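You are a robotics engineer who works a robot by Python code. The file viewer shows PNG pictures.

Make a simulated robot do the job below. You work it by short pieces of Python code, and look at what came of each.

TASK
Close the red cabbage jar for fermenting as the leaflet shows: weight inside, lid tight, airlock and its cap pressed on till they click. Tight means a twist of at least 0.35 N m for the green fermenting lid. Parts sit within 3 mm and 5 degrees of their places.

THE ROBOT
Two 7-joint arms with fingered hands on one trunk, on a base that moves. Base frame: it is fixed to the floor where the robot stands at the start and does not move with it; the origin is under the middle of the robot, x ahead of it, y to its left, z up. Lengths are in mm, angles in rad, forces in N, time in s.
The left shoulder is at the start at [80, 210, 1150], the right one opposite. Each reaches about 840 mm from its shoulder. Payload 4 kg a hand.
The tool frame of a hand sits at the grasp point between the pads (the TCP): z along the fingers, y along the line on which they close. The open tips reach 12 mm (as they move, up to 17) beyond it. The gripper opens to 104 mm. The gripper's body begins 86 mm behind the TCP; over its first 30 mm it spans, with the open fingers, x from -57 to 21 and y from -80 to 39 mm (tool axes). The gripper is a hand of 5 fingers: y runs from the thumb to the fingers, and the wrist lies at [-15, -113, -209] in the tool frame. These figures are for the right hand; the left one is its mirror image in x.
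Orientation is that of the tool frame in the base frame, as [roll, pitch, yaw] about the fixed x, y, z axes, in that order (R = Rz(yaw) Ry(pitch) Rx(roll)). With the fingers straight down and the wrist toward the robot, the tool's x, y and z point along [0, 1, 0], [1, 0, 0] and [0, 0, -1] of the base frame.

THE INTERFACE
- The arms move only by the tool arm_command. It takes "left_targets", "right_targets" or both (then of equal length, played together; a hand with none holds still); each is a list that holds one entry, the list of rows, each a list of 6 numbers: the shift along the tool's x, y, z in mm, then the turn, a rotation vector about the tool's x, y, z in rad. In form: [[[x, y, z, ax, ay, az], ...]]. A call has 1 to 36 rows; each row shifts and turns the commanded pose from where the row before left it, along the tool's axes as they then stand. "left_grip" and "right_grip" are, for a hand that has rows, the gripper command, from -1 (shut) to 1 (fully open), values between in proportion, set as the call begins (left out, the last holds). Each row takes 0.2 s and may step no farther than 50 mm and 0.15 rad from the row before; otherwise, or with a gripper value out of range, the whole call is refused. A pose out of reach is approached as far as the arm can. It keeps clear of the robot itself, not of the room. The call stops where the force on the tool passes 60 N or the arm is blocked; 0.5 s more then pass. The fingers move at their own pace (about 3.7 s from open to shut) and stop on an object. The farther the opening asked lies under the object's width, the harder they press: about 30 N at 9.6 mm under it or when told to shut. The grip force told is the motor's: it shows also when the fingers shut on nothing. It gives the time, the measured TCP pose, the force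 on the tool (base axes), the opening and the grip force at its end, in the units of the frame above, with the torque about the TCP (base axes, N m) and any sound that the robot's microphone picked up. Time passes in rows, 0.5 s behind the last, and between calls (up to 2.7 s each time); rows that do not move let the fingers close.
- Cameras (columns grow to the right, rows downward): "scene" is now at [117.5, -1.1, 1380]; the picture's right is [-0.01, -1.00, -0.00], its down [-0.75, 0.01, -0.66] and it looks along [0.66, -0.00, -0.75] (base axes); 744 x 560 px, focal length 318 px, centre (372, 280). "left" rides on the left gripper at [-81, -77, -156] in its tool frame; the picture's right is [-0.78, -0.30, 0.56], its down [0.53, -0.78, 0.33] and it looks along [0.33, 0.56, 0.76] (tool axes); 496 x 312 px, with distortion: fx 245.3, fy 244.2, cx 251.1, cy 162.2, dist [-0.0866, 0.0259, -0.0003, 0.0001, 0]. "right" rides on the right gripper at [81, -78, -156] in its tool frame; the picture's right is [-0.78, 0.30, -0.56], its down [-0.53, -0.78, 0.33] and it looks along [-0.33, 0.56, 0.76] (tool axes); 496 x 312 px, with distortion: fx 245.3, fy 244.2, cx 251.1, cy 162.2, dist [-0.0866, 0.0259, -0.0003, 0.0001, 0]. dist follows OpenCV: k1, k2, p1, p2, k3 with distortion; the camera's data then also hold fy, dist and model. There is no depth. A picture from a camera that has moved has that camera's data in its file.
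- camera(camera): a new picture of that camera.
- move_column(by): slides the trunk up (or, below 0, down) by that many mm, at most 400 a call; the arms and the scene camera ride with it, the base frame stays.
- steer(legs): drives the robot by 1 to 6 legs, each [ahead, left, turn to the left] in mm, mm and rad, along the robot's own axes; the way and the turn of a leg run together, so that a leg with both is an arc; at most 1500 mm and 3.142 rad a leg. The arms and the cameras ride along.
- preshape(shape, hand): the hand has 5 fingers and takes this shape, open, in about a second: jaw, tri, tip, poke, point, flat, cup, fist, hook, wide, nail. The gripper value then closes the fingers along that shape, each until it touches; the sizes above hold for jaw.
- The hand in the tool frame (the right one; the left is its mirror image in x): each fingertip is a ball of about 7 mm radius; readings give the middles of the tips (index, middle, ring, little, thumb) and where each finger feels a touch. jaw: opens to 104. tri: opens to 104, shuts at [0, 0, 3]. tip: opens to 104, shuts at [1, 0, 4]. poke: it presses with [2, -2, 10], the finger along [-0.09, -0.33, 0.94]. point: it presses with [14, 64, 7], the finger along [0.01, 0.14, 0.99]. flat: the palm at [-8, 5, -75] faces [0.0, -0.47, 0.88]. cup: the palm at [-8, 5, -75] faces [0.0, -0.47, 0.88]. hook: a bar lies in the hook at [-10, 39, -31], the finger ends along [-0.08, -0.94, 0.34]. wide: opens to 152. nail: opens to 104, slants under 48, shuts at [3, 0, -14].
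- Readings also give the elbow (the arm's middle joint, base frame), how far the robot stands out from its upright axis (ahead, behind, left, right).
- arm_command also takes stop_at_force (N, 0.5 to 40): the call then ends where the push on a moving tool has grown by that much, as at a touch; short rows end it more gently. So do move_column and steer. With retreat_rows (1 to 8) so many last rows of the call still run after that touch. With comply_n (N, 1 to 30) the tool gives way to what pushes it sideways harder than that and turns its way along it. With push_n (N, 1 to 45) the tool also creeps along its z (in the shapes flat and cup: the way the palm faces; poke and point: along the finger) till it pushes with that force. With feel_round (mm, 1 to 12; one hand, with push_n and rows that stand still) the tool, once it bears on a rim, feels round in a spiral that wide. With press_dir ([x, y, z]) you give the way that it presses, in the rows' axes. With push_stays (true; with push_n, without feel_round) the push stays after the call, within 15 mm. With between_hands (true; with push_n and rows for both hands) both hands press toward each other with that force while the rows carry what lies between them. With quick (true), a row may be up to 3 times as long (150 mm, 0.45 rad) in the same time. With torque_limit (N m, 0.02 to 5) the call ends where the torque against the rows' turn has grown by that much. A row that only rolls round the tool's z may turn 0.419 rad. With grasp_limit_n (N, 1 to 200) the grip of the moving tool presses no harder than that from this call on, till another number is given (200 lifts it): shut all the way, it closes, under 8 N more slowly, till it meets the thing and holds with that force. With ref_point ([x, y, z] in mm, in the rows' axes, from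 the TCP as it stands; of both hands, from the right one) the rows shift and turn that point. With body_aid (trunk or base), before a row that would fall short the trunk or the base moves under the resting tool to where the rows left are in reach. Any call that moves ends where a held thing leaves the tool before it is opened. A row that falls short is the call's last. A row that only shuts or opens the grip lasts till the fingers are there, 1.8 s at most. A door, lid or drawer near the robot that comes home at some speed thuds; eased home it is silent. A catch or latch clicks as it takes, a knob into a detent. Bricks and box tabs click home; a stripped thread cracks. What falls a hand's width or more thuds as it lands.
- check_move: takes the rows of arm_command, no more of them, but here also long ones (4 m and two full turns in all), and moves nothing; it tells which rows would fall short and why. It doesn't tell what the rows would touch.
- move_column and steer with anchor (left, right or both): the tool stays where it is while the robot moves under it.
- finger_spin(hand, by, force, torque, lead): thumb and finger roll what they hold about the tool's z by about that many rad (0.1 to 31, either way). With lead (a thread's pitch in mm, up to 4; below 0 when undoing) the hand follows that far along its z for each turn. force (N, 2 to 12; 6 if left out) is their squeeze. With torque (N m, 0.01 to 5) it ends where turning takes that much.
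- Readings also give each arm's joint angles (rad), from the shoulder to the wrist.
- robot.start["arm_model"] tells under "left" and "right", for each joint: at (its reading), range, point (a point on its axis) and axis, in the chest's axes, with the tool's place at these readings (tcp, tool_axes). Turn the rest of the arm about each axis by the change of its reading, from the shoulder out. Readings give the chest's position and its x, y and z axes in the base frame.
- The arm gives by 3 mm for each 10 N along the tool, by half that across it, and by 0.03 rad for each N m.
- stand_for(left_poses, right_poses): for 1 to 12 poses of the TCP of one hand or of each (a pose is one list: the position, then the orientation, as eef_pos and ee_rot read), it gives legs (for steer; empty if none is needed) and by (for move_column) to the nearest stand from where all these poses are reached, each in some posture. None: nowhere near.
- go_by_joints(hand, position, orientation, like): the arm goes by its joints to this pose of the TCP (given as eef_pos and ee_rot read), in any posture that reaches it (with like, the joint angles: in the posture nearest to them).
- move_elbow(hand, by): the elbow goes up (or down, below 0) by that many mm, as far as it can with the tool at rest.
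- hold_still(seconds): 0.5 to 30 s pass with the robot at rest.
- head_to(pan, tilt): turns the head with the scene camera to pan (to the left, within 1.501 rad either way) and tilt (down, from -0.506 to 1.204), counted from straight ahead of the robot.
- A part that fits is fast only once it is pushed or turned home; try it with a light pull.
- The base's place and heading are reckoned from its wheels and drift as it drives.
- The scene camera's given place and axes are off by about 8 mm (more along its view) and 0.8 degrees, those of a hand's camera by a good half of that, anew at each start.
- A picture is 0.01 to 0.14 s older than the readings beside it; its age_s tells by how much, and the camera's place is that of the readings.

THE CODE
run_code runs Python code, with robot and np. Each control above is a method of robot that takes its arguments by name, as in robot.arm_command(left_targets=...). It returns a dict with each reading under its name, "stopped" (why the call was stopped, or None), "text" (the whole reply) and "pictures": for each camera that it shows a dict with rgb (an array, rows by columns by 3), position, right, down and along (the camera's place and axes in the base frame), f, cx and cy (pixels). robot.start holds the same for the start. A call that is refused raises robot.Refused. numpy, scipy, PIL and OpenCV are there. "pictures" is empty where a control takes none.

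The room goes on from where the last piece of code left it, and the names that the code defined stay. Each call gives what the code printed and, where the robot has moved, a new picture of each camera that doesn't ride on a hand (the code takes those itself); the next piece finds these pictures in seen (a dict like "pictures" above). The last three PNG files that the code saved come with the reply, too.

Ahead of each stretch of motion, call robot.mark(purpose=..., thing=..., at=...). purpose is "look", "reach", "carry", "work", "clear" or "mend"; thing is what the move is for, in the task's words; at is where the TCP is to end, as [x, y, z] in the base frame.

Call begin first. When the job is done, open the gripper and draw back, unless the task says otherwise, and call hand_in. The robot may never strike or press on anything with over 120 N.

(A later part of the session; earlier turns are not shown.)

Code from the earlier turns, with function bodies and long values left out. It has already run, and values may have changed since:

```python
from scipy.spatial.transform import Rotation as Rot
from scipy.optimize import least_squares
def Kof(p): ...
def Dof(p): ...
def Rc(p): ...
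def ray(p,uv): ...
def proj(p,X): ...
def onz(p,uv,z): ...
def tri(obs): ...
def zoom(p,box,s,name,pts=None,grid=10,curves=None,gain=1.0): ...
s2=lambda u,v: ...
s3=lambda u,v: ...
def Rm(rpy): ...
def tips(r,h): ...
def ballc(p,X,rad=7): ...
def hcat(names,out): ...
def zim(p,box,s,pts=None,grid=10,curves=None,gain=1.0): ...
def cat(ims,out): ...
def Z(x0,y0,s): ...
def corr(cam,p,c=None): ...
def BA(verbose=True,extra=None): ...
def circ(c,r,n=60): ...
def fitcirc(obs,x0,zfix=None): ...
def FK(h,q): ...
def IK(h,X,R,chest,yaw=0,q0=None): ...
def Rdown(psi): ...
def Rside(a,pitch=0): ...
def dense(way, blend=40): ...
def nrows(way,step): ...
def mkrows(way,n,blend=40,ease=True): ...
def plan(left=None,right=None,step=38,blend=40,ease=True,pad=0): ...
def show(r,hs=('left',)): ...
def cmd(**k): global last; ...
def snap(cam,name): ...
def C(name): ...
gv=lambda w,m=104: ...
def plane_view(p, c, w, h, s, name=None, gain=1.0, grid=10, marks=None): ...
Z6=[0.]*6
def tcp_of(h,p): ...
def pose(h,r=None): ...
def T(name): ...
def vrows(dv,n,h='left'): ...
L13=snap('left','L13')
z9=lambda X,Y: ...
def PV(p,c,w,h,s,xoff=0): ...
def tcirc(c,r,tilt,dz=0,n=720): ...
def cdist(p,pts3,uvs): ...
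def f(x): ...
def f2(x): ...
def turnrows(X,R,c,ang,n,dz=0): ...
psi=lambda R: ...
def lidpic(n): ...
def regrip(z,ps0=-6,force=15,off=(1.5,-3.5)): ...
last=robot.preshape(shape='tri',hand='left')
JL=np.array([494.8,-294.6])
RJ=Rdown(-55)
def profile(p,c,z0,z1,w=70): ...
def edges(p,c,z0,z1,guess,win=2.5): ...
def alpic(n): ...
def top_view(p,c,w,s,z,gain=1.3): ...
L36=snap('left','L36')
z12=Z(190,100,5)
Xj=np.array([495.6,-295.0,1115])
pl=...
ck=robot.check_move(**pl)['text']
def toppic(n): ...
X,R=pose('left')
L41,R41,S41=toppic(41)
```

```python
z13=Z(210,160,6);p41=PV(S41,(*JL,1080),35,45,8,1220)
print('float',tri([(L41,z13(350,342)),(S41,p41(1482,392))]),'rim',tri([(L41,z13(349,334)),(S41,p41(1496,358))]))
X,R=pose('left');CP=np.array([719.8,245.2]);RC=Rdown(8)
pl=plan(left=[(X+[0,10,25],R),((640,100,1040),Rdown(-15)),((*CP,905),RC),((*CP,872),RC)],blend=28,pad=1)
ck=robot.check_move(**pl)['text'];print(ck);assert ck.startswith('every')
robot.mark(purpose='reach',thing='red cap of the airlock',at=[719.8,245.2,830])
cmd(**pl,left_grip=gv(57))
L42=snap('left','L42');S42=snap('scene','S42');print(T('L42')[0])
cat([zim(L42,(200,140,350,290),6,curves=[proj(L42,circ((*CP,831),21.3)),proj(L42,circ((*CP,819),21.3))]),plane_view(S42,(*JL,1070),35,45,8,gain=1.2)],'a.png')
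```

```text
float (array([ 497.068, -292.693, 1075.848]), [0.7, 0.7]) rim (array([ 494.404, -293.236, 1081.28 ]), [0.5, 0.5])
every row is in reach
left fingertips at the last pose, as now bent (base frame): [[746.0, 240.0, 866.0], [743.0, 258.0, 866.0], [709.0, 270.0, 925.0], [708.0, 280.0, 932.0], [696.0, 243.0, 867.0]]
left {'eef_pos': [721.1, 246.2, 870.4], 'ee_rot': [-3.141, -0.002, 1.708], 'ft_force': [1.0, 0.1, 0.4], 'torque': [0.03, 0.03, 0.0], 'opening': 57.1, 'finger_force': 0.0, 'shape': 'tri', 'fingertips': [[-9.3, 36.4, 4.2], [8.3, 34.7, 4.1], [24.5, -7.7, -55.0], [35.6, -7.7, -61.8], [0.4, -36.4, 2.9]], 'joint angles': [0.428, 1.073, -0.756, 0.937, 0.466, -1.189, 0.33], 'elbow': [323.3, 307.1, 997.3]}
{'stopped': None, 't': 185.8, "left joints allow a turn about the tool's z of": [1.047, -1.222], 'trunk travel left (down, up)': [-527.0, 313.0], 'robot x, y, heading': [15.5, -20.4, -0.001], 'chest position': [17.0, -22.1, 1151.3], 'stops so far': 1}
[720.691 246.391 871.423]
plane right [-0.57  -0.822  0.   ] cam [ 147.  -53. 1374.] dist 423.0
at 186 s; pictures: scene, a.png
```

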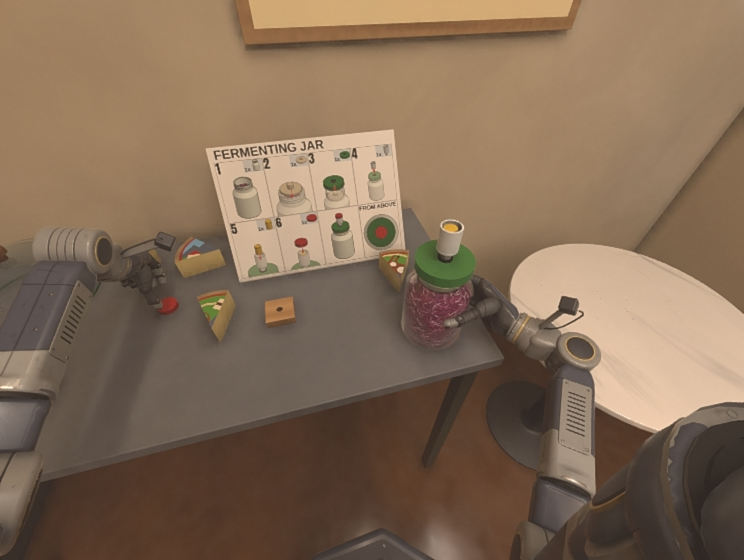

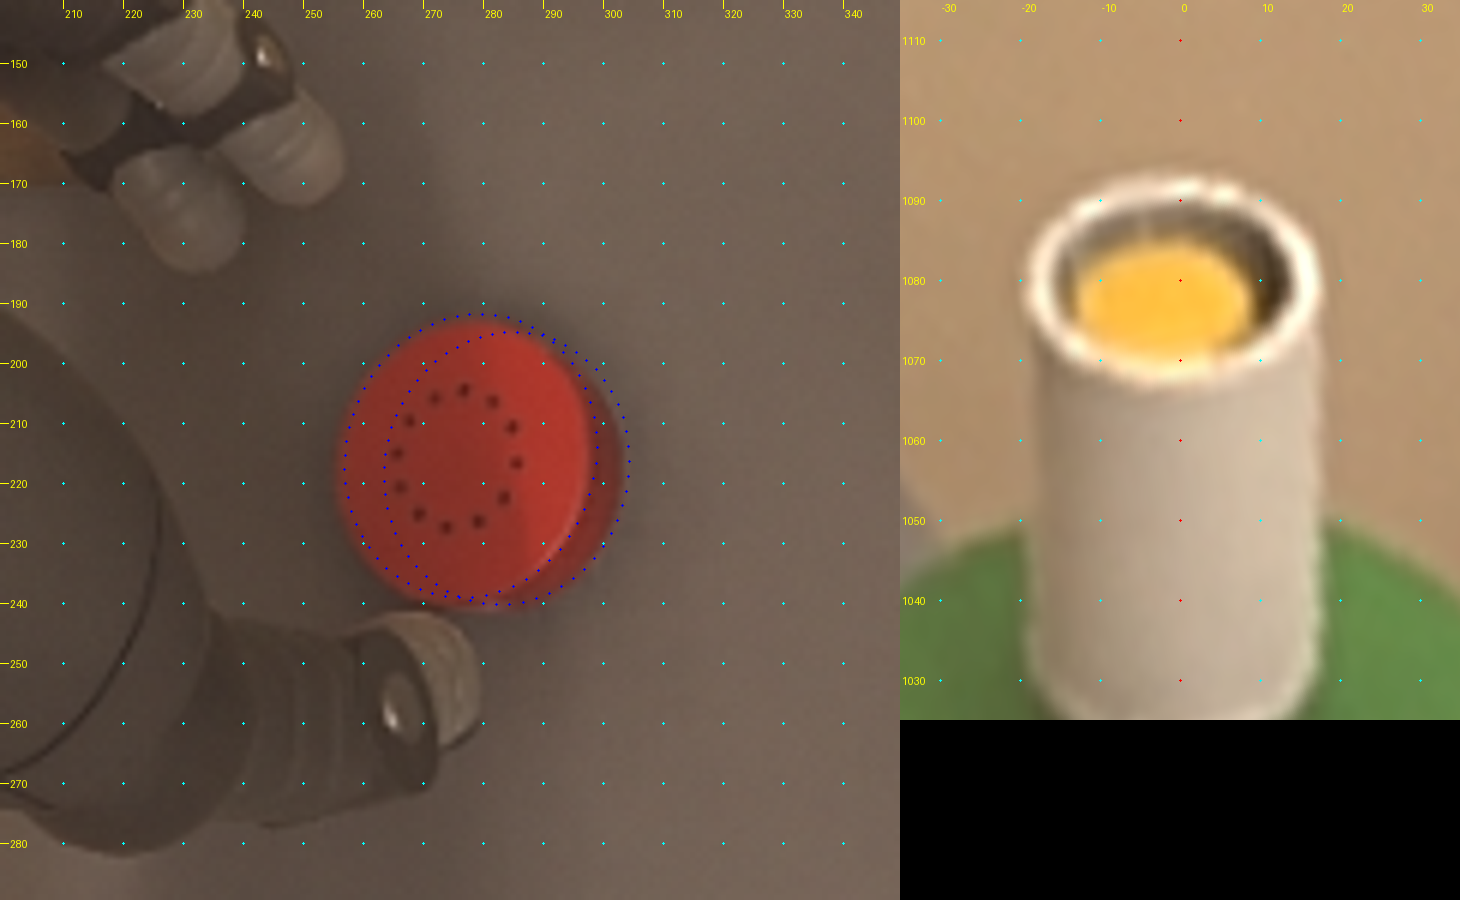

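```python
z14=Z(200,140,6)
print(tri([(L42,z14(457,459)),(L36,z12(991,735)),(L13,z9(1608,244))]))
CP=onz(L42,z14(457,459),832)[:2];print(CP)
X,R=pose('left');G=np.r_[CP,831]+1.2*RC[:,1]
rows=mkrows([(X,R),(G+[0,0,12],RC)],6,ease=False)+mkrows([(G+[0,0,12],RC),(G,RC)],4,ease=False)+[Z6]
cmd(left_targets=[rows],stop_at_force=3)
L43=snap('left','L43');print(T('L43')[0])
cat([zim(L43,(190,130,330,280),6,gain=1.3,curves=[proj(L43,circ((*CP,832),21.3)),proj(L43,circ((*CP,820),21.3))])],'a.png')
```

```text
(array([718.078, 244.711, 834.108]), [0.5, 1.2, 0.8])
[718.917 246.261]
left {'eef_pos': [720.5, 246.3, 831.4], 'ee_rot': [-3.138, 0.001, 1.714], 'ft_force': [0.1, -0.2, 0.3], 'torque': [-0.02, 0.0, 0.01], 'opening': 56.9, 'finger_force': 0.0, 'shape': 'tri', 'fingertips': [[-9.1, 35.2, 3.7], [8.3, 34.7, 4.1], [24.5, -7.7, -55.0], [35.6, -7.7, -61.8], [0.4, -36.4, 2.9]], 'touch': [[-13.3, 38.3, 12.3], None, None, None, None], 'joint angles': [0.415, 1.021, -0.759, 0.885, 0.44, -1.103, 0.332], 'elbow': [315.6, 304.0, 984.1]}
{'stopped': "stopped in row 11 (left hand): the force on the tool changed by as much as was asked; the commanded pose now lies on the row's line, as far along as the tool got", 't': 188.7, "left joints allow a turn about the tool's z of": [1.047, -1.222], 'trunk travel left (down, up)': [-527.0, 313.0], 'robot x, y, heading': [15.5, -20.3, -0.001], 'chest position': [17.0, -21.9, 1151.3], 'stops so far': 1, 'stopped in row 11 (left hand)': "the force on the tool changed by as much as was asked; the commanded pose now lies on the row's line, as far along as the tool got"}
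[720.961 245.249 833.033]
at 189 s; pictures: scene, a.png
```

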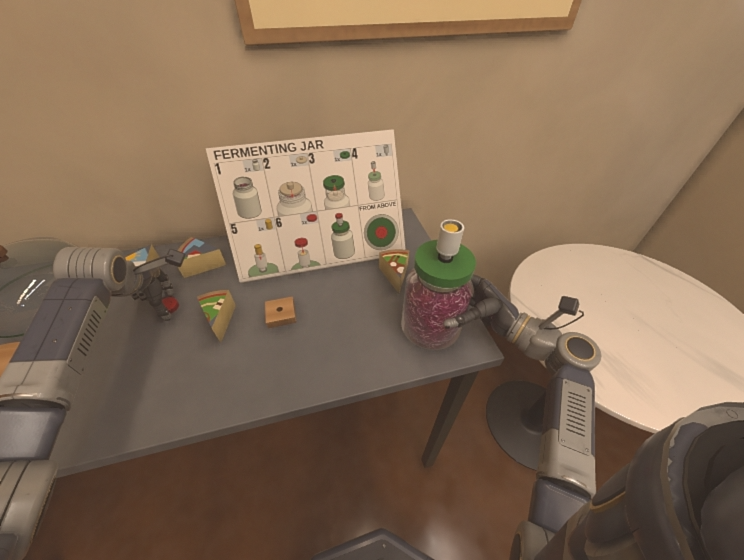

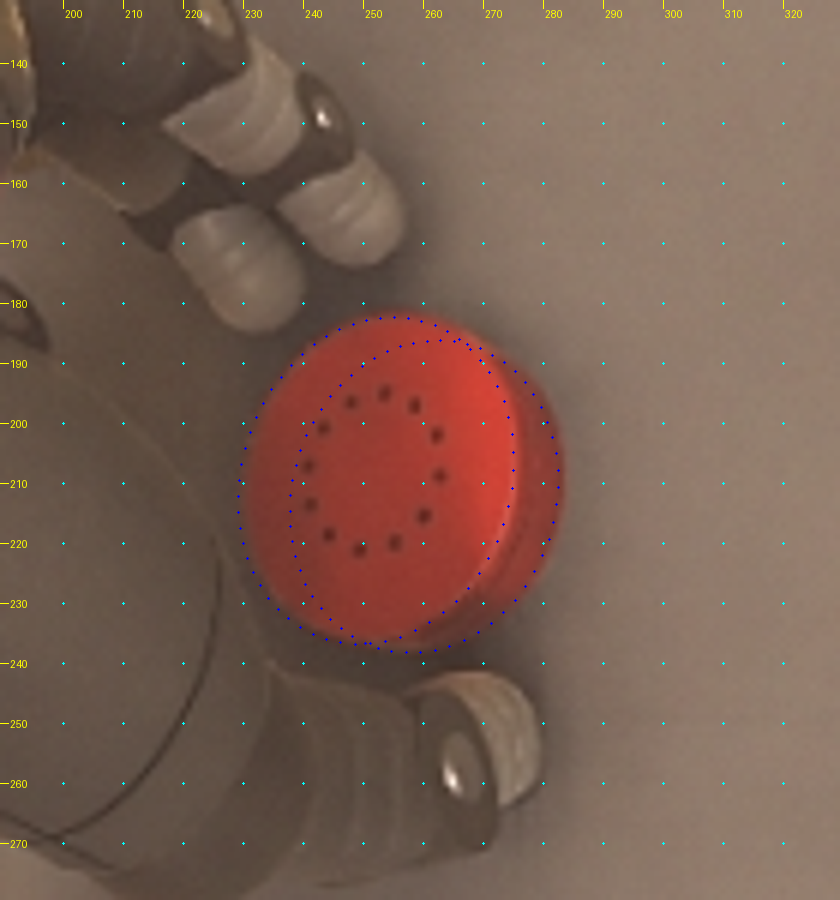

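```python
cmd(left_targets=[vrows([0,0,0.5],1)+[Z6]*7],left_grip=-1,grasp_limit_n=7)
L44=snap('left','L44');print(T('L44')[0])
cat([zim(L44,(190,130,330,280),6,gain=1.3,curves=[proj(L44,circ((*CP,832),21.3)),proj(L44,circ((*CP,820),21.3))])],'a.png')
```

```text
left {'eef_pos': [720.6, 246.3, 831.4], 'ee_rot': [-3.138, 0.001, 1.714], 'ft_force': [-0.2, 0.2, -0.2], 'mean force': [-0.19, -0.19, 0.23], 'torque': [-0.03, 0.03, 0.0], 'opening': 36.1, 'finger_force': 7.0, 'shape': 'tri', 'fingertips': [[-9.5, 23.4, 3.9], [9.5, 23.7, 4.2], [24.7, -5.7, -64.9], [36.9, -5.6, -69.5], [-0.3, -26.9, 2.8]], 'touch': [[-6.5, 20.3, 3.8], [6.1, 20.4, 3.9], None, None, [1.7, -21.8, 2.7]], 'joint angles': [0.415, 1.021, -0.759, 0.885, 0.44, -1.105, 0.332], 'elbow': [319.4, 303.2, 983.9]}
{'stopped': None, 't': 191.6, "left joints allow a turn about the tool's z of": [1.047, -1.222], 'trunk travel left (down, up)': [-527.0, 313.0], 'robot x, y, heading': [15.5, -20.4, -0.001], 'chest position': [17.1, -21.8, 1151.3], 'stops so far': 1}
[721.058 245.286 833.011]
at 192 s; pictures: scene, a.png
```

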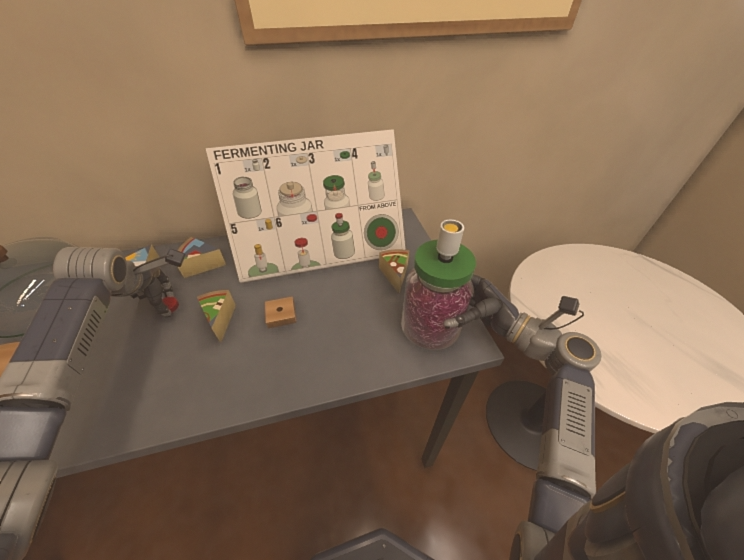

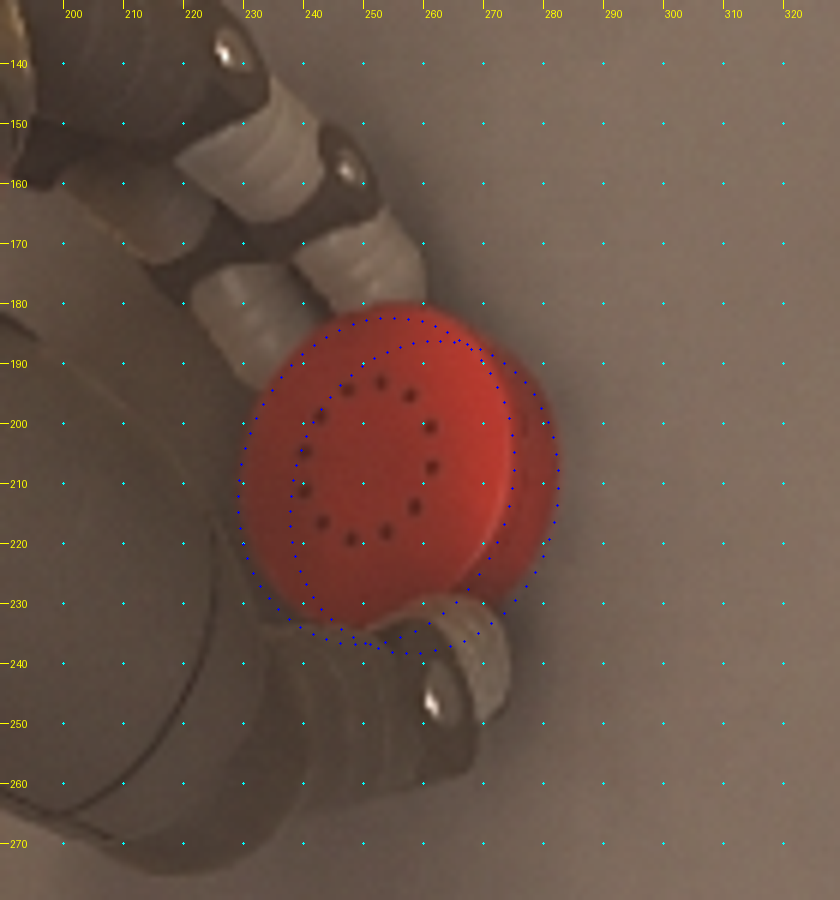

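```python
X,R=pose('left');Xj=np.array([495.8,-294.0,1099.5])
pl=plan(left=[(X+[-3,0,80],R),((610,40,1060),Rdown(-20)),((510,-240,1124),Rdown(-50)),(Xj+[0,0,22],RJ),(Xj,RJ)],blend=40,pad=2,step=36)
ck=robot.check_move(**pl)['text'];print(ck);assert ck.startswith('every')
robot.mark(purpose='carry',thing='red cap of the airlock',at=[495.8,-294,1084])
cmd(**pl)
L45,R45,S45=toppic(45)
```

```text
every row is in reach
left fingertips at the last pose, as now bent (base frame): [[501.0, -319.0, 1093.0], [516.0, -308.0, 1093.0], [512.0, -275.0, 1162.0], [521.0, -268.0, 1167.0], [479.0, -272.0, 1094.0]]
left {'eef_pos': [495.6, -295.1, 1097.5], 'ee_rot': [3.141, -0.005, 0.608], 'ft_force': [-0.2, -0.5, -0.4], 'mean force': [0.27, -0.18, 0.27], 'torque': [0.03, 0.0, -0.01], 'opening': 36.1, 'finger_force': 6.9, 'shape': 'tri', 'fingertips': [[-9.5, 23.4, 3.9], [9.5, 23.7, 4.2], [25.1, -5.4, -66.4], [37.2, -4.8, -71.5], [-0.3, -26.9, 2.8]], 'touch': [[-7.5, 19.0, 2.7], [6.0, 19.9, 4.9], None, None, [1.2, -20.2, 3.0]], 'joint angles': [-0.546, 1.581, -0.766, 0.805, 0.819, -1.485, 0.178], 'elbow': [359.2, 43.4, 1140.8]}
{'stopped': None, 't': 198.0, "left joints allow a turn about the tool's z of": [0.698, -1.047], 'trunk travel left (down, up)': [-527.0, 313.0], 'robot x, y, heading': [15.5, -20.4, -0.001], 'chest position': [16.5, -21.9, 1151.0], 'stops so far': 1}
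[ 494.489 -293.489 1098.125]
plane right [ 0.705 -0.709  0.   ] cam [ 363. -425. 1000.] dist 186.0
plane right [-0.568 -0.823  0.   ] cam [ 147.  -54. 1374.] dist 423.0
at 198 s; pictures: scene, a.png
```

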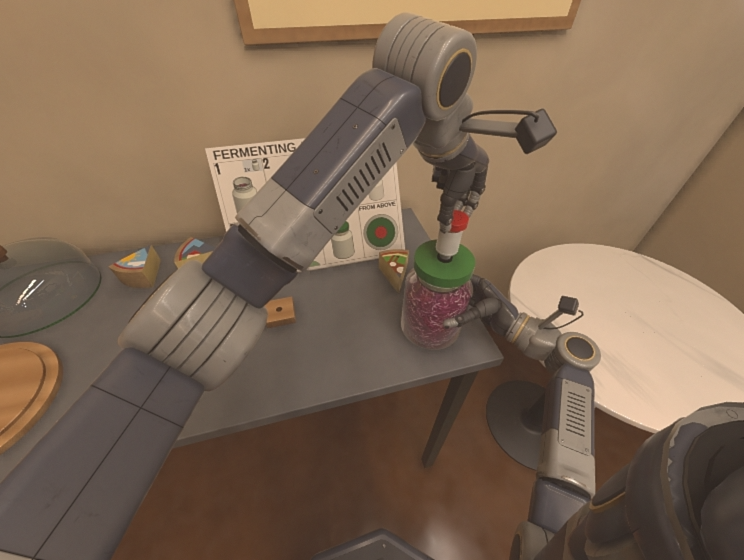

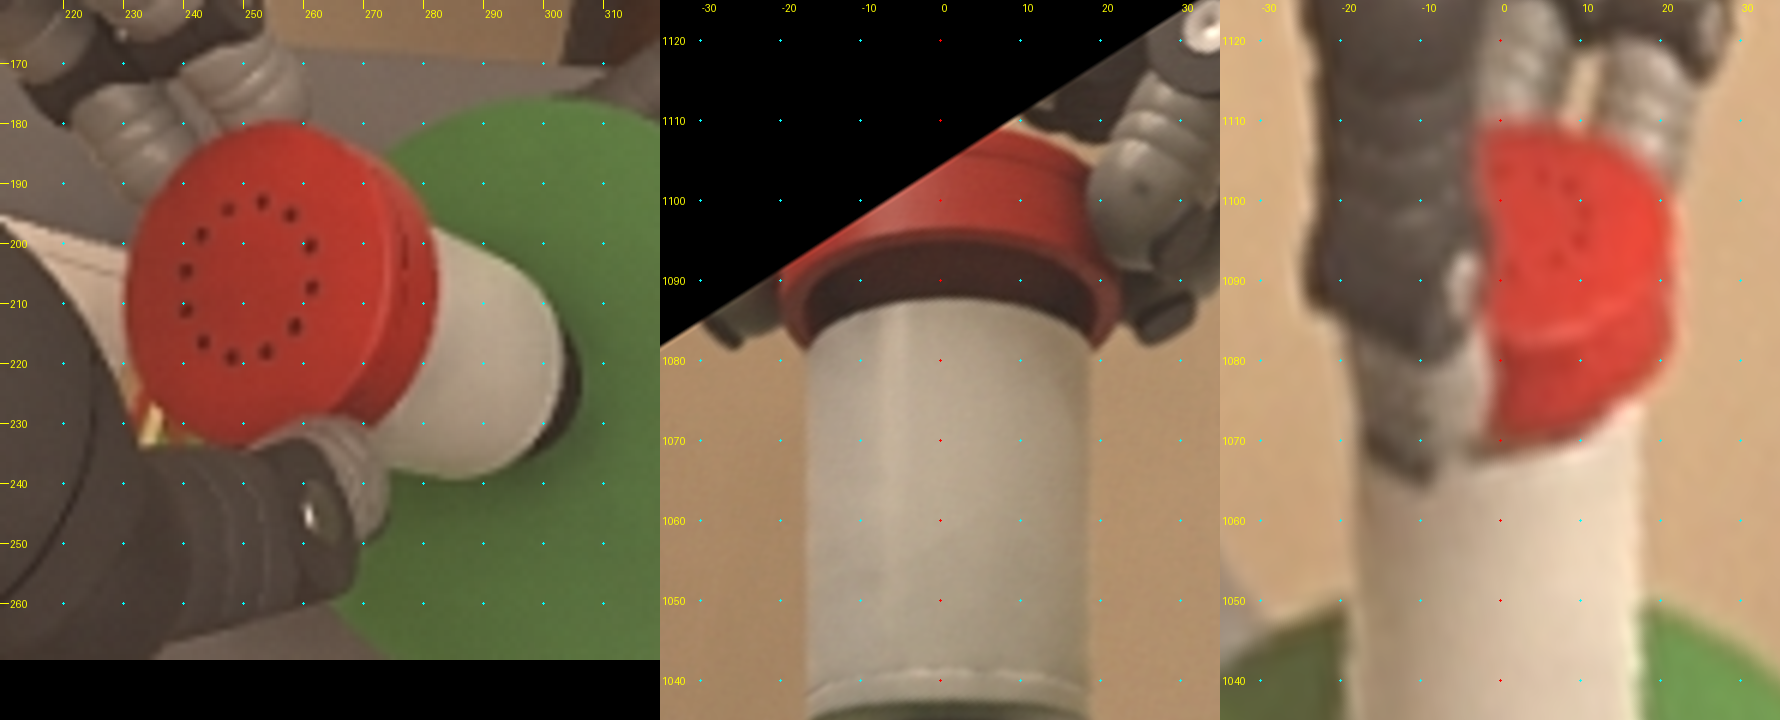

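```python
print('R cap',edges(R45,JL,1086,1088,[-20.4,22.7],1.5),'al',edges(R45,JL,1065,1076,[-17,18.6]))
print('S cap',edges(S45,JL,1086,1096,[21.9]),'al',edges(S45,JL,1054,1064,[-18.6,17.5]))
cmd(left_targets=[vrows([0.6,1.0,-4.5],2)+[Z6]])
L46,R46,S46=toppic(46)
print('R cap',edges(R46,JL,1081.5,1083.5,[-20.4,22.7],1.5),'al',edges(R46,JL,1060,1072,[-17,18.6]))
print('S cap',edges(S46,JL,1082,1092,[21]),'al',edges(S46,JL,1052,1060,[-18.6,17.5]))
```

```text
R cap (1.2, array([-20.1,  22.5])) al (1.0, array([-16.7,  18.7]))
S cap (21.6, array([21.6])) al (-0.35, array([-18.2,  17.5]))
left {'eef_pos': [496.4, -293.0, 1093.0], 'ee_rot': [3.141, -0.005, 0.608], 'ft_force': [0.0, 1.4, 0.1], 'torque': [0.01, 0.0, -0.02], 'opening': 36.1, 'finger_force': 6.9, 'shape': 'tri', 'fingertips': [[-9.5, 23.4, 3.9], [9.5, 23.7, 4.2], [25.1, -5.4, -66.4], [37.2, -4.8, -71.5], [-0.3, -26.9, 2.8]], 'touch': [[-7.9, 19.0, 3.1], [6.2, 19.2, 3.8], None, None, [0.9, -21.1, 2.9]], 'joint angles': [-0.543, 1.569, -0.768, 0.813, 0.817, -1.482, 0.18], 'elbow': [357.7, 46.5, 1137.1]}
{'stopped': None, 't': 198.8, "left joints allow a turn about the tool's z of": [0.698, -1.047], 'trunk travel left (down, up)': [-527.0, 313.0], 'robot x, y, heading': [15.5, -20.4, -0.001], 'chest position': [16.5, -21.9, 1151.0], 'stops so far': 1}
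[ 496.752 -293.46  1091.297]
plane right [ 0.705 -0.709  0.   ] cam [ 363. -425. 1000.] dist 186.0
plane right [-0.568 -0.823  0.   ] cam [ 147.  -54. 1374.] dist 423.0
R cap (1.3, array([-19.9,  22.5])) al (1.0, array([-16.7,  18.7]))
S cap (20.8, array([20.8])) al (-0.3, array([-18. ,  17.4]))
at 199 s; pictures: scene, a.png
```

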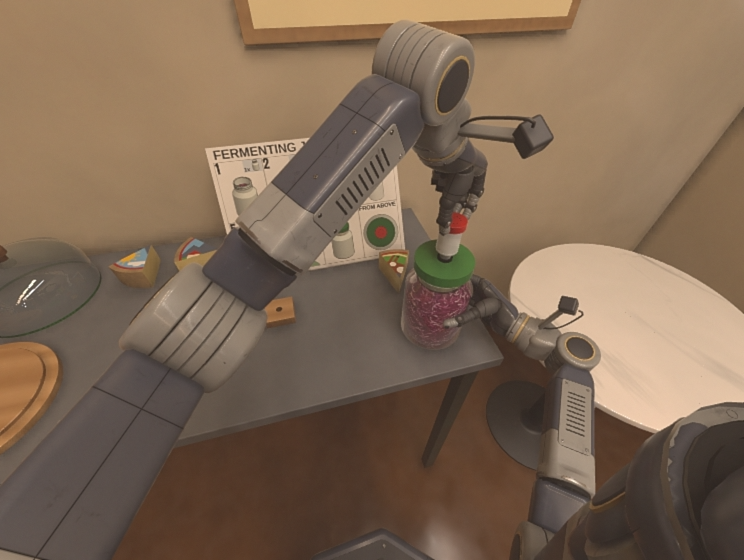

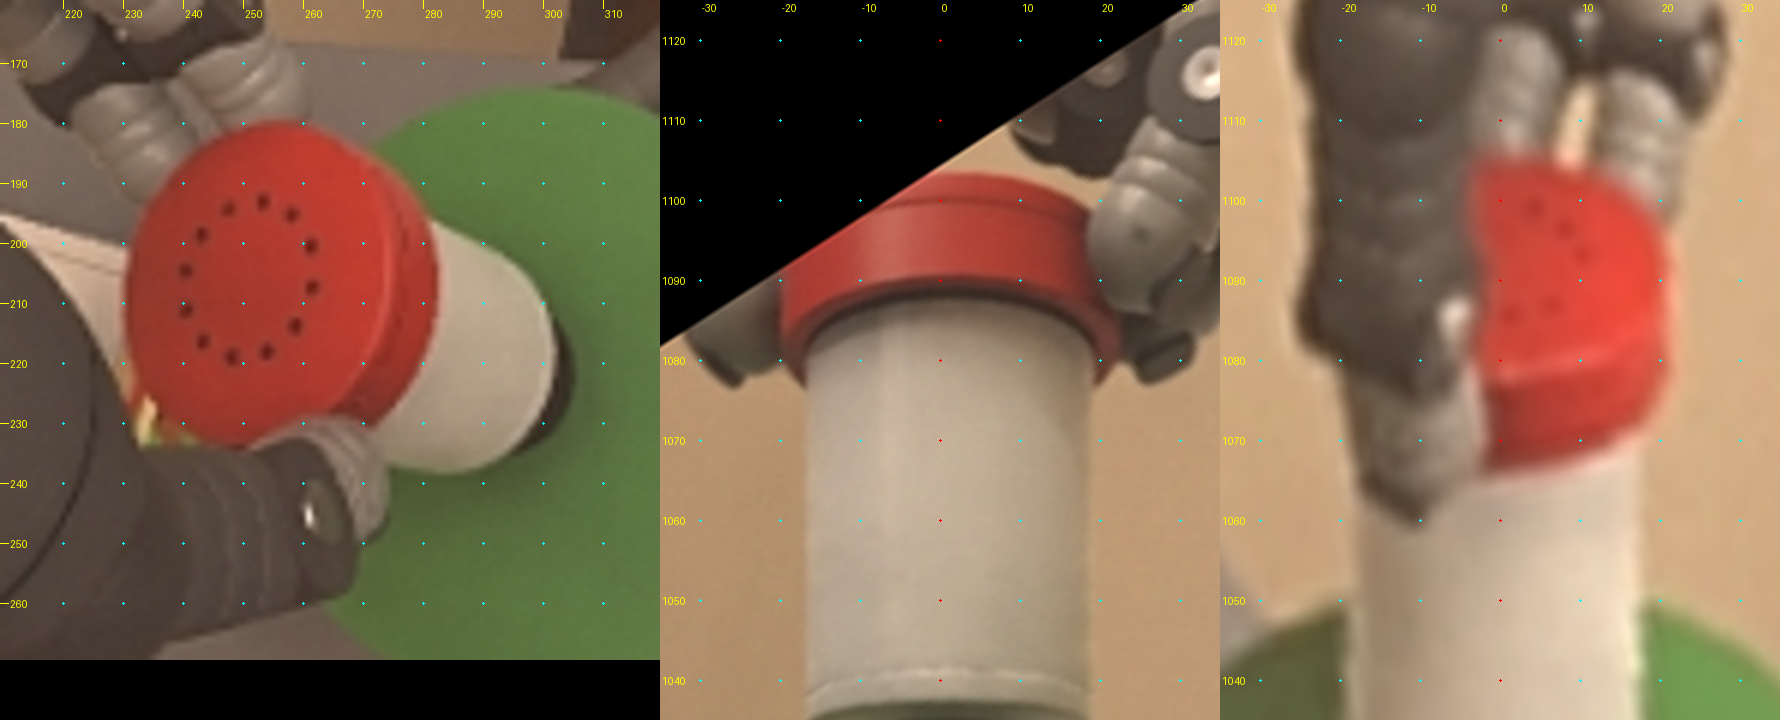

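```python
robot.mark(purpose='work',thing='red cap of the airlock',at=[496.4,-293.2,1082.5])
cmd(left_targets=[vrows([-0.15,0.15,-14],8)+[Z6]*2],stop_at_force=6)
L47,R47,S47=toppic(47)
```

```text
left {'eef_pos': [495.8, -293.9, 1086.7], 'ee_rot': [-3.141, -0.004, 0.608], 'ft_force': [0.4, 0.6, 0.3], 'torque': [-0.01, 0.02, -0.02], 'opening': 36.1, 'finger_force': 7.0, 'shape': 'tri', 'fingertips': [[-9.5, 23.4, 3.9], [9.4, 25.3, 3.5], [25.1, -5.4, -66.4], [37.2, -4.8, -71.5], [-1.0, -26.2, 3.0]], 'touch': [[-7.7, 19.0, 3.2], [6.5, 20.0, 3.7], None, None, [1.3, -21.0, 2.5]], 'joint angles': [-0.538, 1.552, -0.768, 0.827, 0.812, -1.478, 0.183], 'elbow': [357.0, 47.6, 1131.9]}
{'stopped': "stopped in row 8 (left hand): the force on the tool changed by as much as was asked; the commanded pose now lies on the row's line, as far along as the tool got", 't': 200.9, "left joints allow a turn about the tool's z of": [0.873, -1.047], 'trunk travel left (down, up)': [-527.0, 313.0], 'robot x, y, heading': [15.5, -20.3, -0.001], 'chest position': [16.6, -21.9, 1150.9], 'stops so far': 1, 'stopped in row 8 (left hand)': "the force on the tool changed by as much as was asked; the commanded pose now lies on the row's line, as far along as the tool got"}
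[ 497.017 -292.414 1085.155]
plane right [ 0.705 -0.709  0.   ] cam [ 363. -426. 1000.] dist 186.0
plane right [-0.568 -0.823  0.   ] cam [ 147.  -54. 1374.] dist 423.0
at 201 s; pictures: scene, a.png
```

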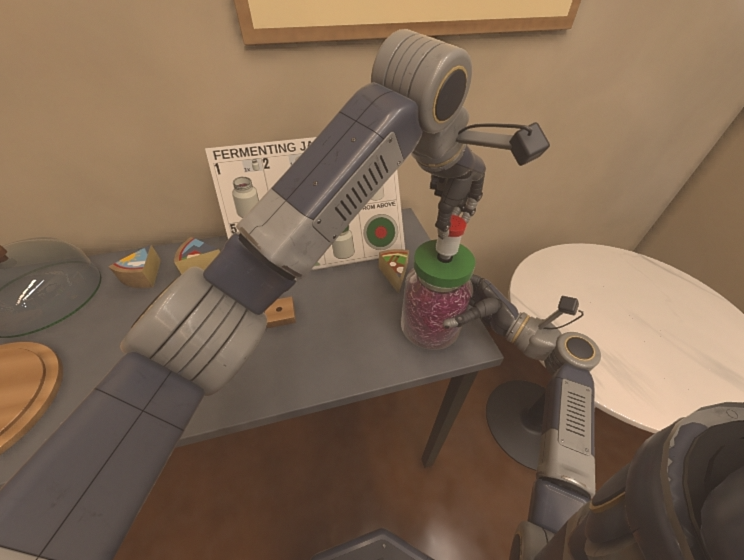

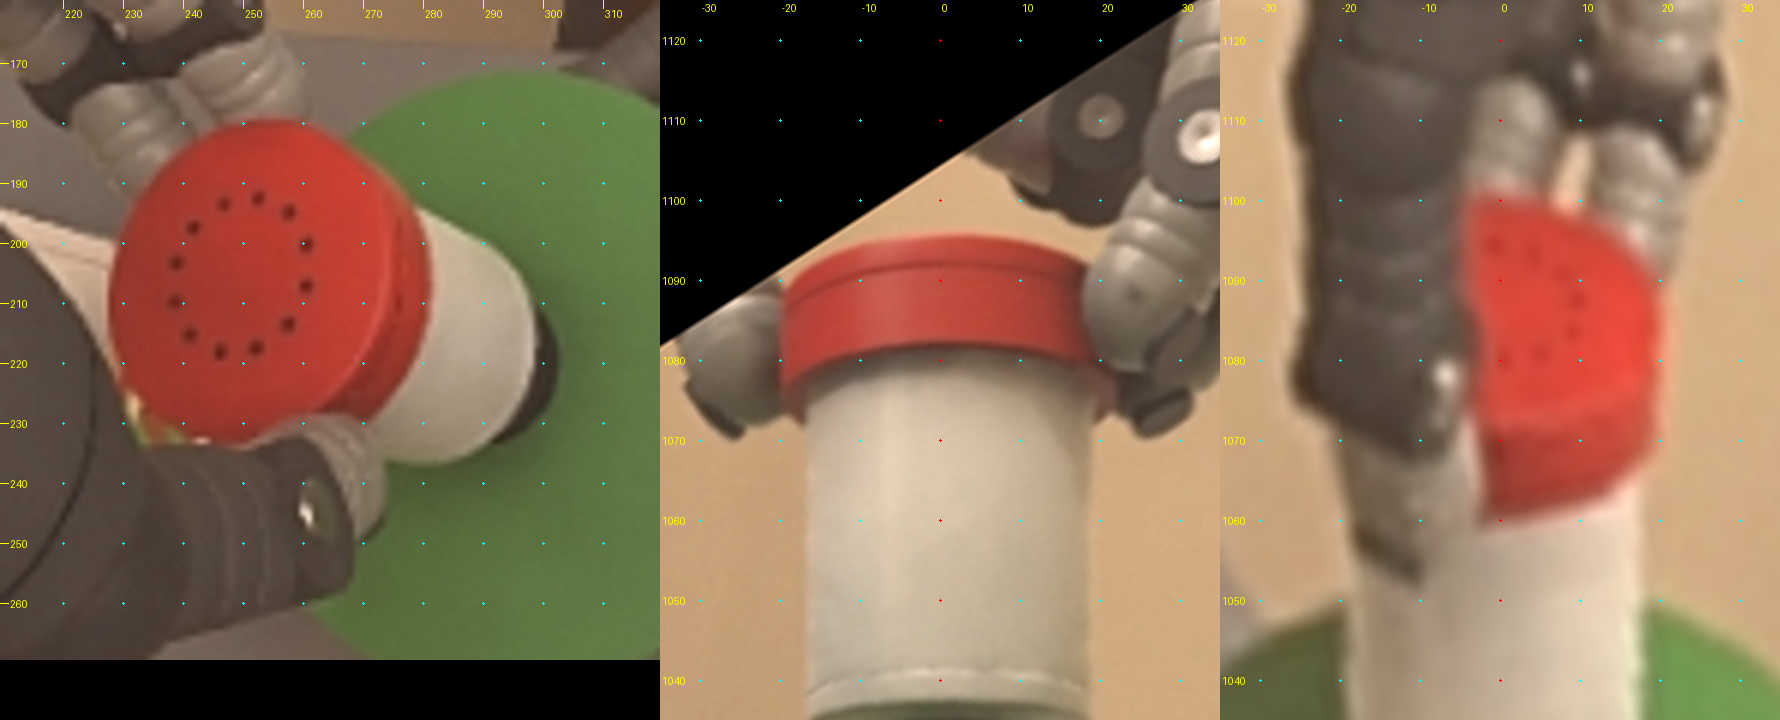

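```python
d45=[(263,201),(291,215),(310,245),(312,288),(295,327),(266,352),(232,357),(203,342),(186,310),(186,272),(202,234),(228,209)]
d47=[(258,199),(289,212),(307,244),(306,286),(288,324),(256,348),(220,352),(190,335),(175,302),(177,262),(194,228),(224,204)]
def fitdots(p,dots,c0,r=None):
    def f(x):
        t=x[6]-np.arange(12)*np.pi/6;rr=x[5]
        P=np.c_[rr*np.cos(t),rr*np.sin(t),0*t]@Rot.from_rotvec([x[3],x[4],0]).as_matrix().T+x[:3]
        return np.r_[(proj(p,P)-np.array(dots)).ravel(),(x[2]-c0[2]) if r is None else 100*(rr-r)]
    s=min([least_squares(f,[*c0,0,0,10,a0]) for a0 in (0,2,4)],key=lambda s:s.cost);return s.x,np.degrees(s.x[3:5]),np.abs(s.fun).max()
o=fitdots(L46,[z13(*v) for v in d45],(496,-293,1092));print(o)
print(fitdots(L47,[z13(*v) for v in d47],(496,-293,1086),o[0][5]))
```

```text
(array([ 496.262, -293.115, 1092.   ,   -0.018,    0.027,   10.204,    4.716]), array([-1.017,  1.561]), np.float64(0.22195908555002575))
(array([ 497.381, -292.473, 1086.481,    0.037,   -0.041,   10.204,    4.687]), array([ 2.1  , -2.368]), np.float64(0.1877496274178725))
at 201 s; pictures: none, as the robot has not moved
```

```python
X,R=pose('left');dR=Rot.from_rotvec([-.025,.028,0]).as_matrix();cc=X+[0,0,-4]
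X1=cc+dR@(X-cc)+[0,0,-1.5];R1_=dR@R
rows=mkrows([(X,R),(X1,R1_)],2,ease=False)+mkrows([(X1,R1_),(X1+[0,0,-9],R1_)],7,ease=False)+[Z6]*2
cmd(left_targets=[rows],stop_at_force=12,grasp_limit_n=10)
L48,R48,S48=toppic(48)
```

```text
left {'eef_pos': [496.9, -294.3, 1080.8], 'ee_rot': [3.132, 0.033, 0.611], 'ft_force': [0.3, 2.9, 10.1], 'mean force': [0.47, 1.82, 9.72], 'torque': [0.01, -0.04, 0.02], 'opening': 34.5, 'finger_force': 10.1, 'shape': 'tri', 'fingertips': [[-9.5, 23.4, 3.9], [10.5, 24.4, 2.7], [25.1, -5.4, -66.4], [37.2, -4.8, -71.5], [-1.0, -26.2, 3.0]], 'touch': [[-8.0, 19.0, 3.9], [8.0, 19.6, 2.6], None, None, [0.8, -21.6, 2.2]], 'joint angles': [-0.527, 1.527, -0.749, 0.838, 0.82, -1.459, 0.187], 'elbow': [360.1, 48.7, 1123.3]}
{'stopped': None, 't': 203.2, "left joints allow a turn about the tool's z of": [0.873, -1.222], 'trunk travel left (down, up)': [-527.0, 313.0], 'robot x, y, heading': [15.5, -20.3, -0.001], 'chest position': [15.1, -22.1, 1151.8], 'stops so far': 1}
[ 495.897 -294.105 1080.163]
plane right [ 0.705 -0.709  0.   ] cam [ 363. -426. 1000.] dist 186.0
plane right [-0.568 -0.823  0.   ] cam [ 146.  -53. 1374.] dist 424.0
at 203 s; pictures: scene, a.png
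```

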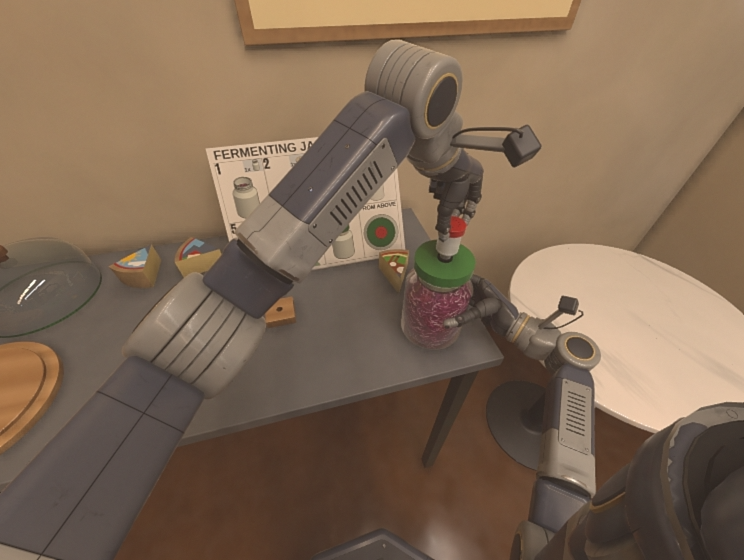

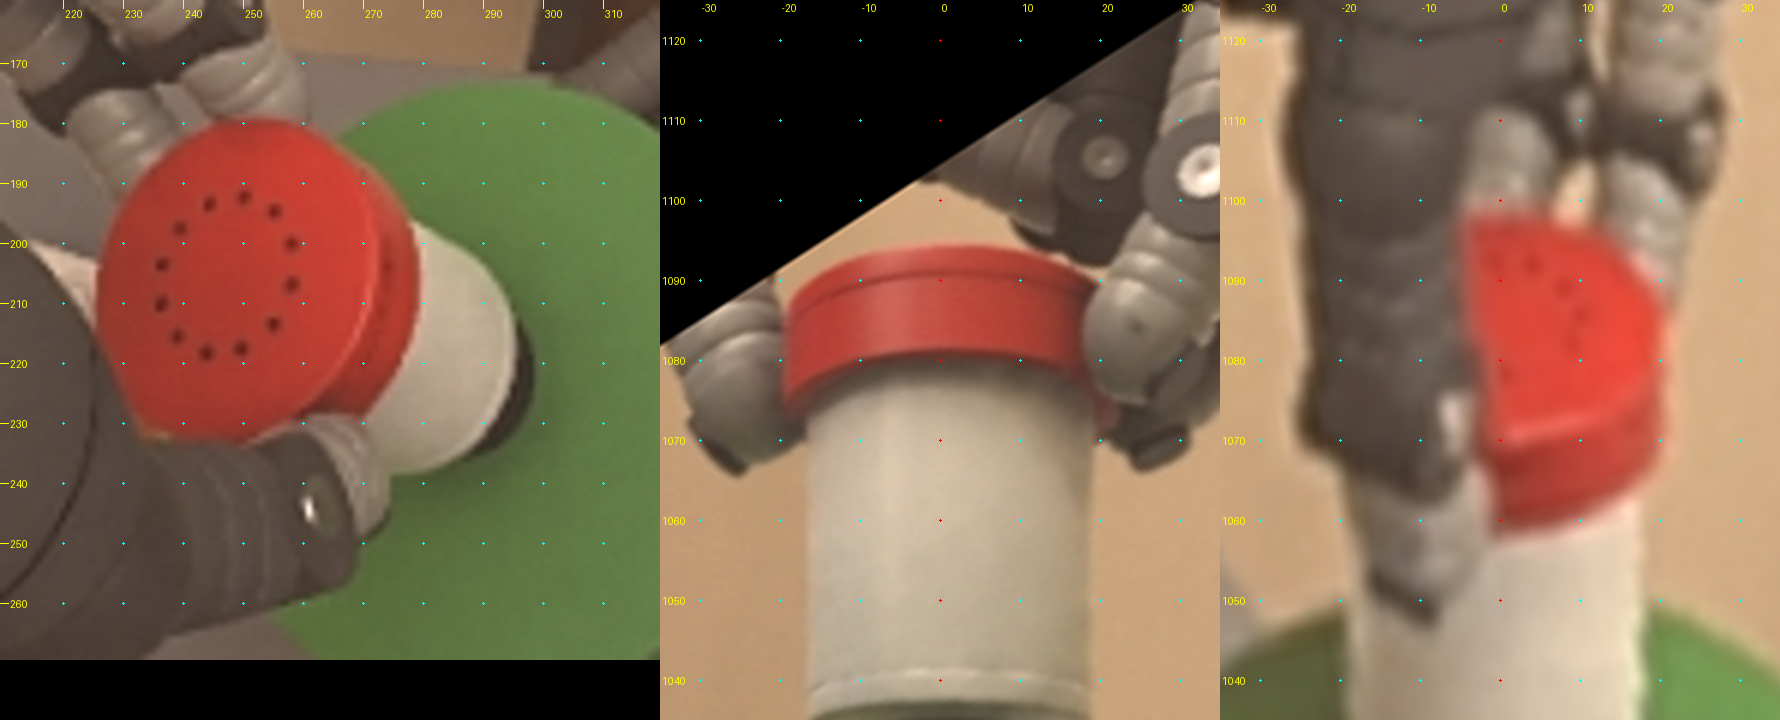

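```python
cmd(left_targets=[[Z6]*2+vrows([0,0,-5],5)+[Z6]*2],stop_at_force=9,grasp_limit_n=15)
L49,R49,S49=toppic(49)
```

```text
left {'eef_pos': [496.5, -293.7, 1077.6], 'ee_rot': [3.129, 0.034, 0.613], 'ft_force': [3.4, 1.4, 12.4], 'mean force': [1.86, 2.05, 12.92], 'torque': [-0.03, -0.01, 0.04], 'opening': 34.5, 'finger_force': 15.1, 'shape': 'tri', 'fingertips': [[-8.9, 23.2, 3.7], [8.5, 22.8, 3.4], [25.1, -5.4, -66.4], [37.2, -4.8, -71.5], [0.9, -26.1, 3.8]], 'touch': [[-8.7, 18.5, 4.5], [7.3, 18.2, 3.2], None, None, [1.5, -21.6, 2.8]], 'joint angles': [-0.524, 1.518, -0.749, 0.85, 0.815, -1.456, 0.194], 'elbow': [359.8, 53.2, 1122.6]}
{'stopped': None, 't': 205.2, "left joints allow a turn about the tool's z of": [0.873, -1.222], 'trunk travel left (down, up)': [-527.0, 313.0], 'robot x, y, heading': [15.5, -20.3, -0.001], 'chest position': [15.2, -22.0, 1151.8], 'heard': 'snap', 'stops so far': 1}
[ 495.676 -294.452 1078.199]
plane right [ 0.705 -0.71   0.   ] cam [ 363. -425. 1000.] dist 186.0
plane right [-0.569 -0.822  0.   ] cam [ 146.  -53. 1374.] dist 424.0
at 205 s; pictures: scene, a.png
```

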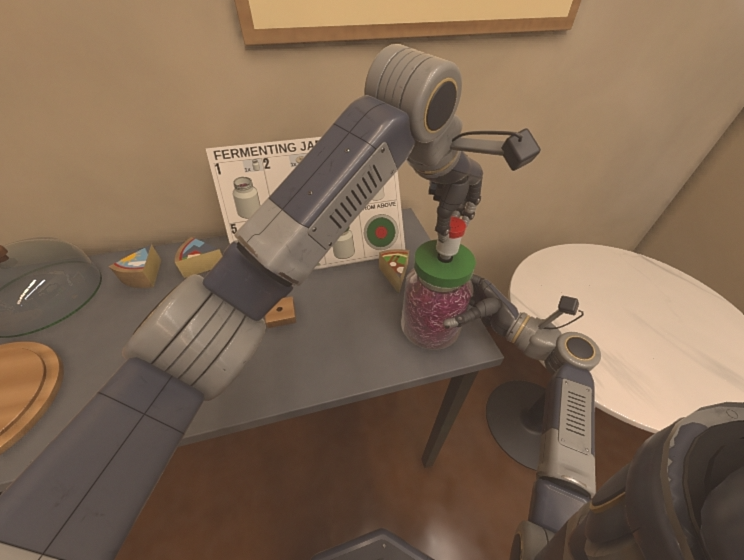

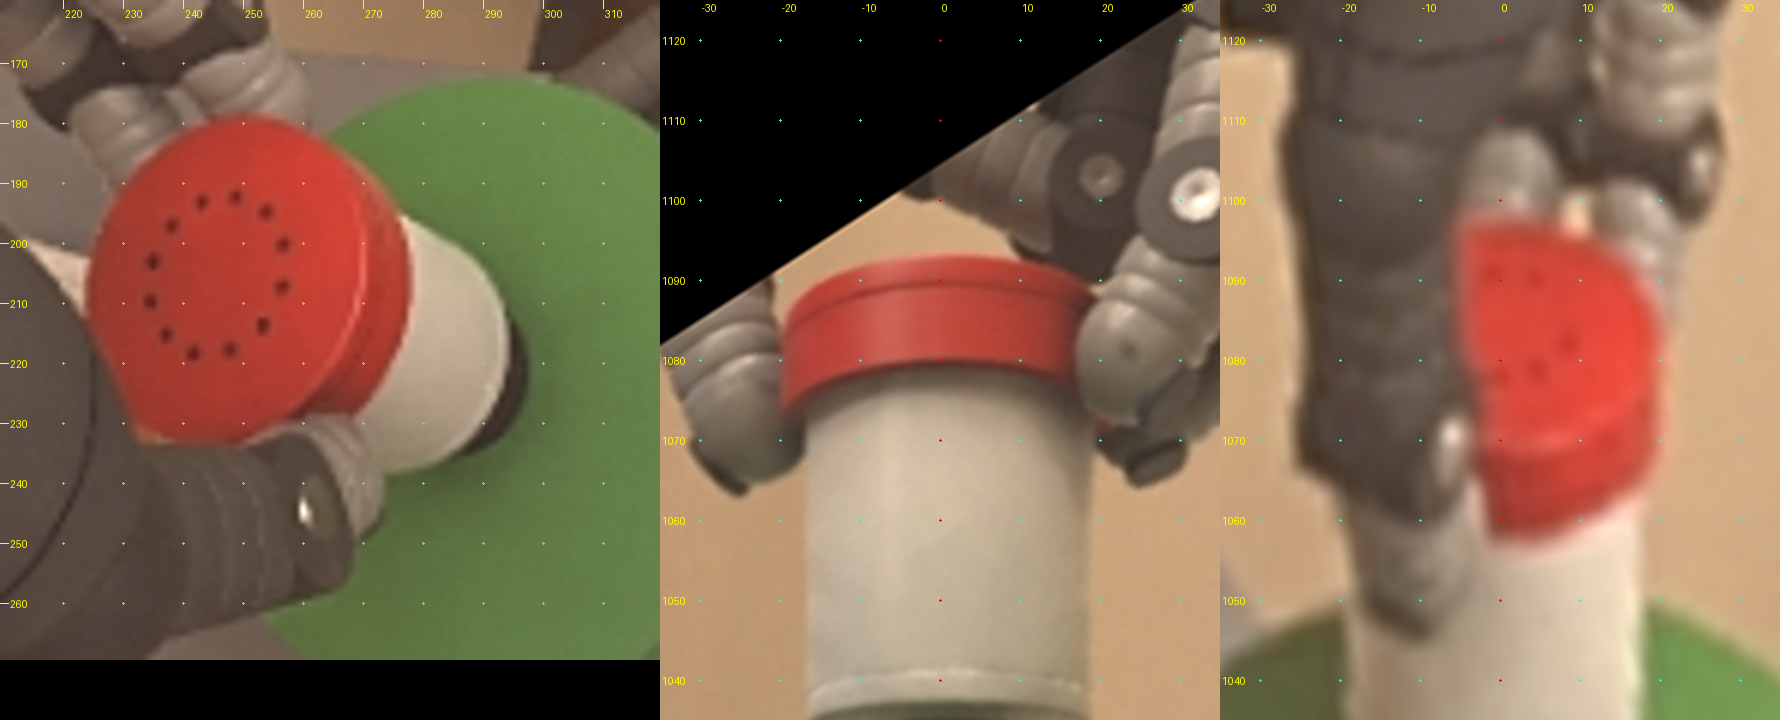

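```python
cmd(left_targets=[vrows([0,0,4.2],3)+[Z6]*2])
F=last['left_mean force'][2];print(F)
if F>-1.5:
    cmd(left_targets=[vrows([0,0,max(F,0)/2.2+1.6],5)+[Z6]*3],stop_at_force=float(max(F,0)+2.8))
L50,R50,S50=toppic(50)
```

```text
left {'eef_pos': [495.0, -293.3, 1079.0], 'ee_rot': [3.132, 0.034, 0.61], 'ft_force': [2.4, 0.0, 6.8], 'mean force': [1.39, 0.15, 6.98], 'torque': [-0.03, -0.03, 0.02], 'opening': 34.5, 'finger_force': 14.7, 'shape': 'tri', 'fingertips': [[-8.9, 23.2, 3.7], [8.5, 22.8, 3.4], [25.1, -5.4, -66.4], [37.2, -4.8, -71.5], [0.0, -26.4, 2.4]], 'touch': [[-8.1, 19.6, 3.7], [7.0, 20.1, 3.2], None, None, [1.5, -20.7, 2.8]], 'joint angles': [-0.525, 1.522, -0.747, 0.846, 0.817, -1.461, 0.19], 'elbow': [359.6, 52.5, 1121.9]}
{'stopped': None, 't': 206.3, "left joints allow a turn about the tool's z of": [0.873, -1.222], 'trunk travel left (down, up)': [-527.0, 313.0], 'robot x, y, heading': [15.5, -20.4, -0.001], 'chest position': [15.5, -22.6, 1151.7], 'stops so far': 1}
6.98
left {'eef_pos': [496.4, -293.8, 1080.6], 'ee_rot': [3.138, 0.033, 0.612], 'ft_force': [2.4, -0.7, 2.2], 'mean force': [1.62, -0.24, 1.9], 'torque': [-0.09, -0.03, 0.02], 'opening': 34.1, 'finger_force': 15.2, 'shape': 'tri', 'fingertips': [[-8.9, 23.2, 3.7], [8.8, 23.8, 2.9], [25.1, -5.4, -66.4], [37.2, -4.8, -71.5], [0.0, -26.4, 2.4]], 'touch': [[-8.0, 19.4, 4.4], [7.2, 20.8, 3.0], None, None, [1.2, -21.3, 3.1]], 'joint angles': [-0.525, 1.525, -0.745, 0.841, 0.819, -1.466, 0.188], 'elbow': [358.9, 49.8, 1123.6]}
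{'stopped': None, 't': 208.1, "left joints allow a turn about the tool's z of": [0.873, -1.222], 'trunk travel left (down, up)': [-527.0, 313.0], 'robot x, y, heading': [15.5, -20.4, -0.001], 'chest position': [17.4, -22.3, 1150.7], 'stops so far': 1}
[ 496.057 -293.821 1079.307]
plane right [ 0.705 -0.709  0.   ] cam [ 363. -426. 1000.] dist 186.0
plane right [-0.568 -0.823  0.   ] cam [ 147.  -54. 1374.] dist 423.0
at 208 s; pictures: scene, a.png
```

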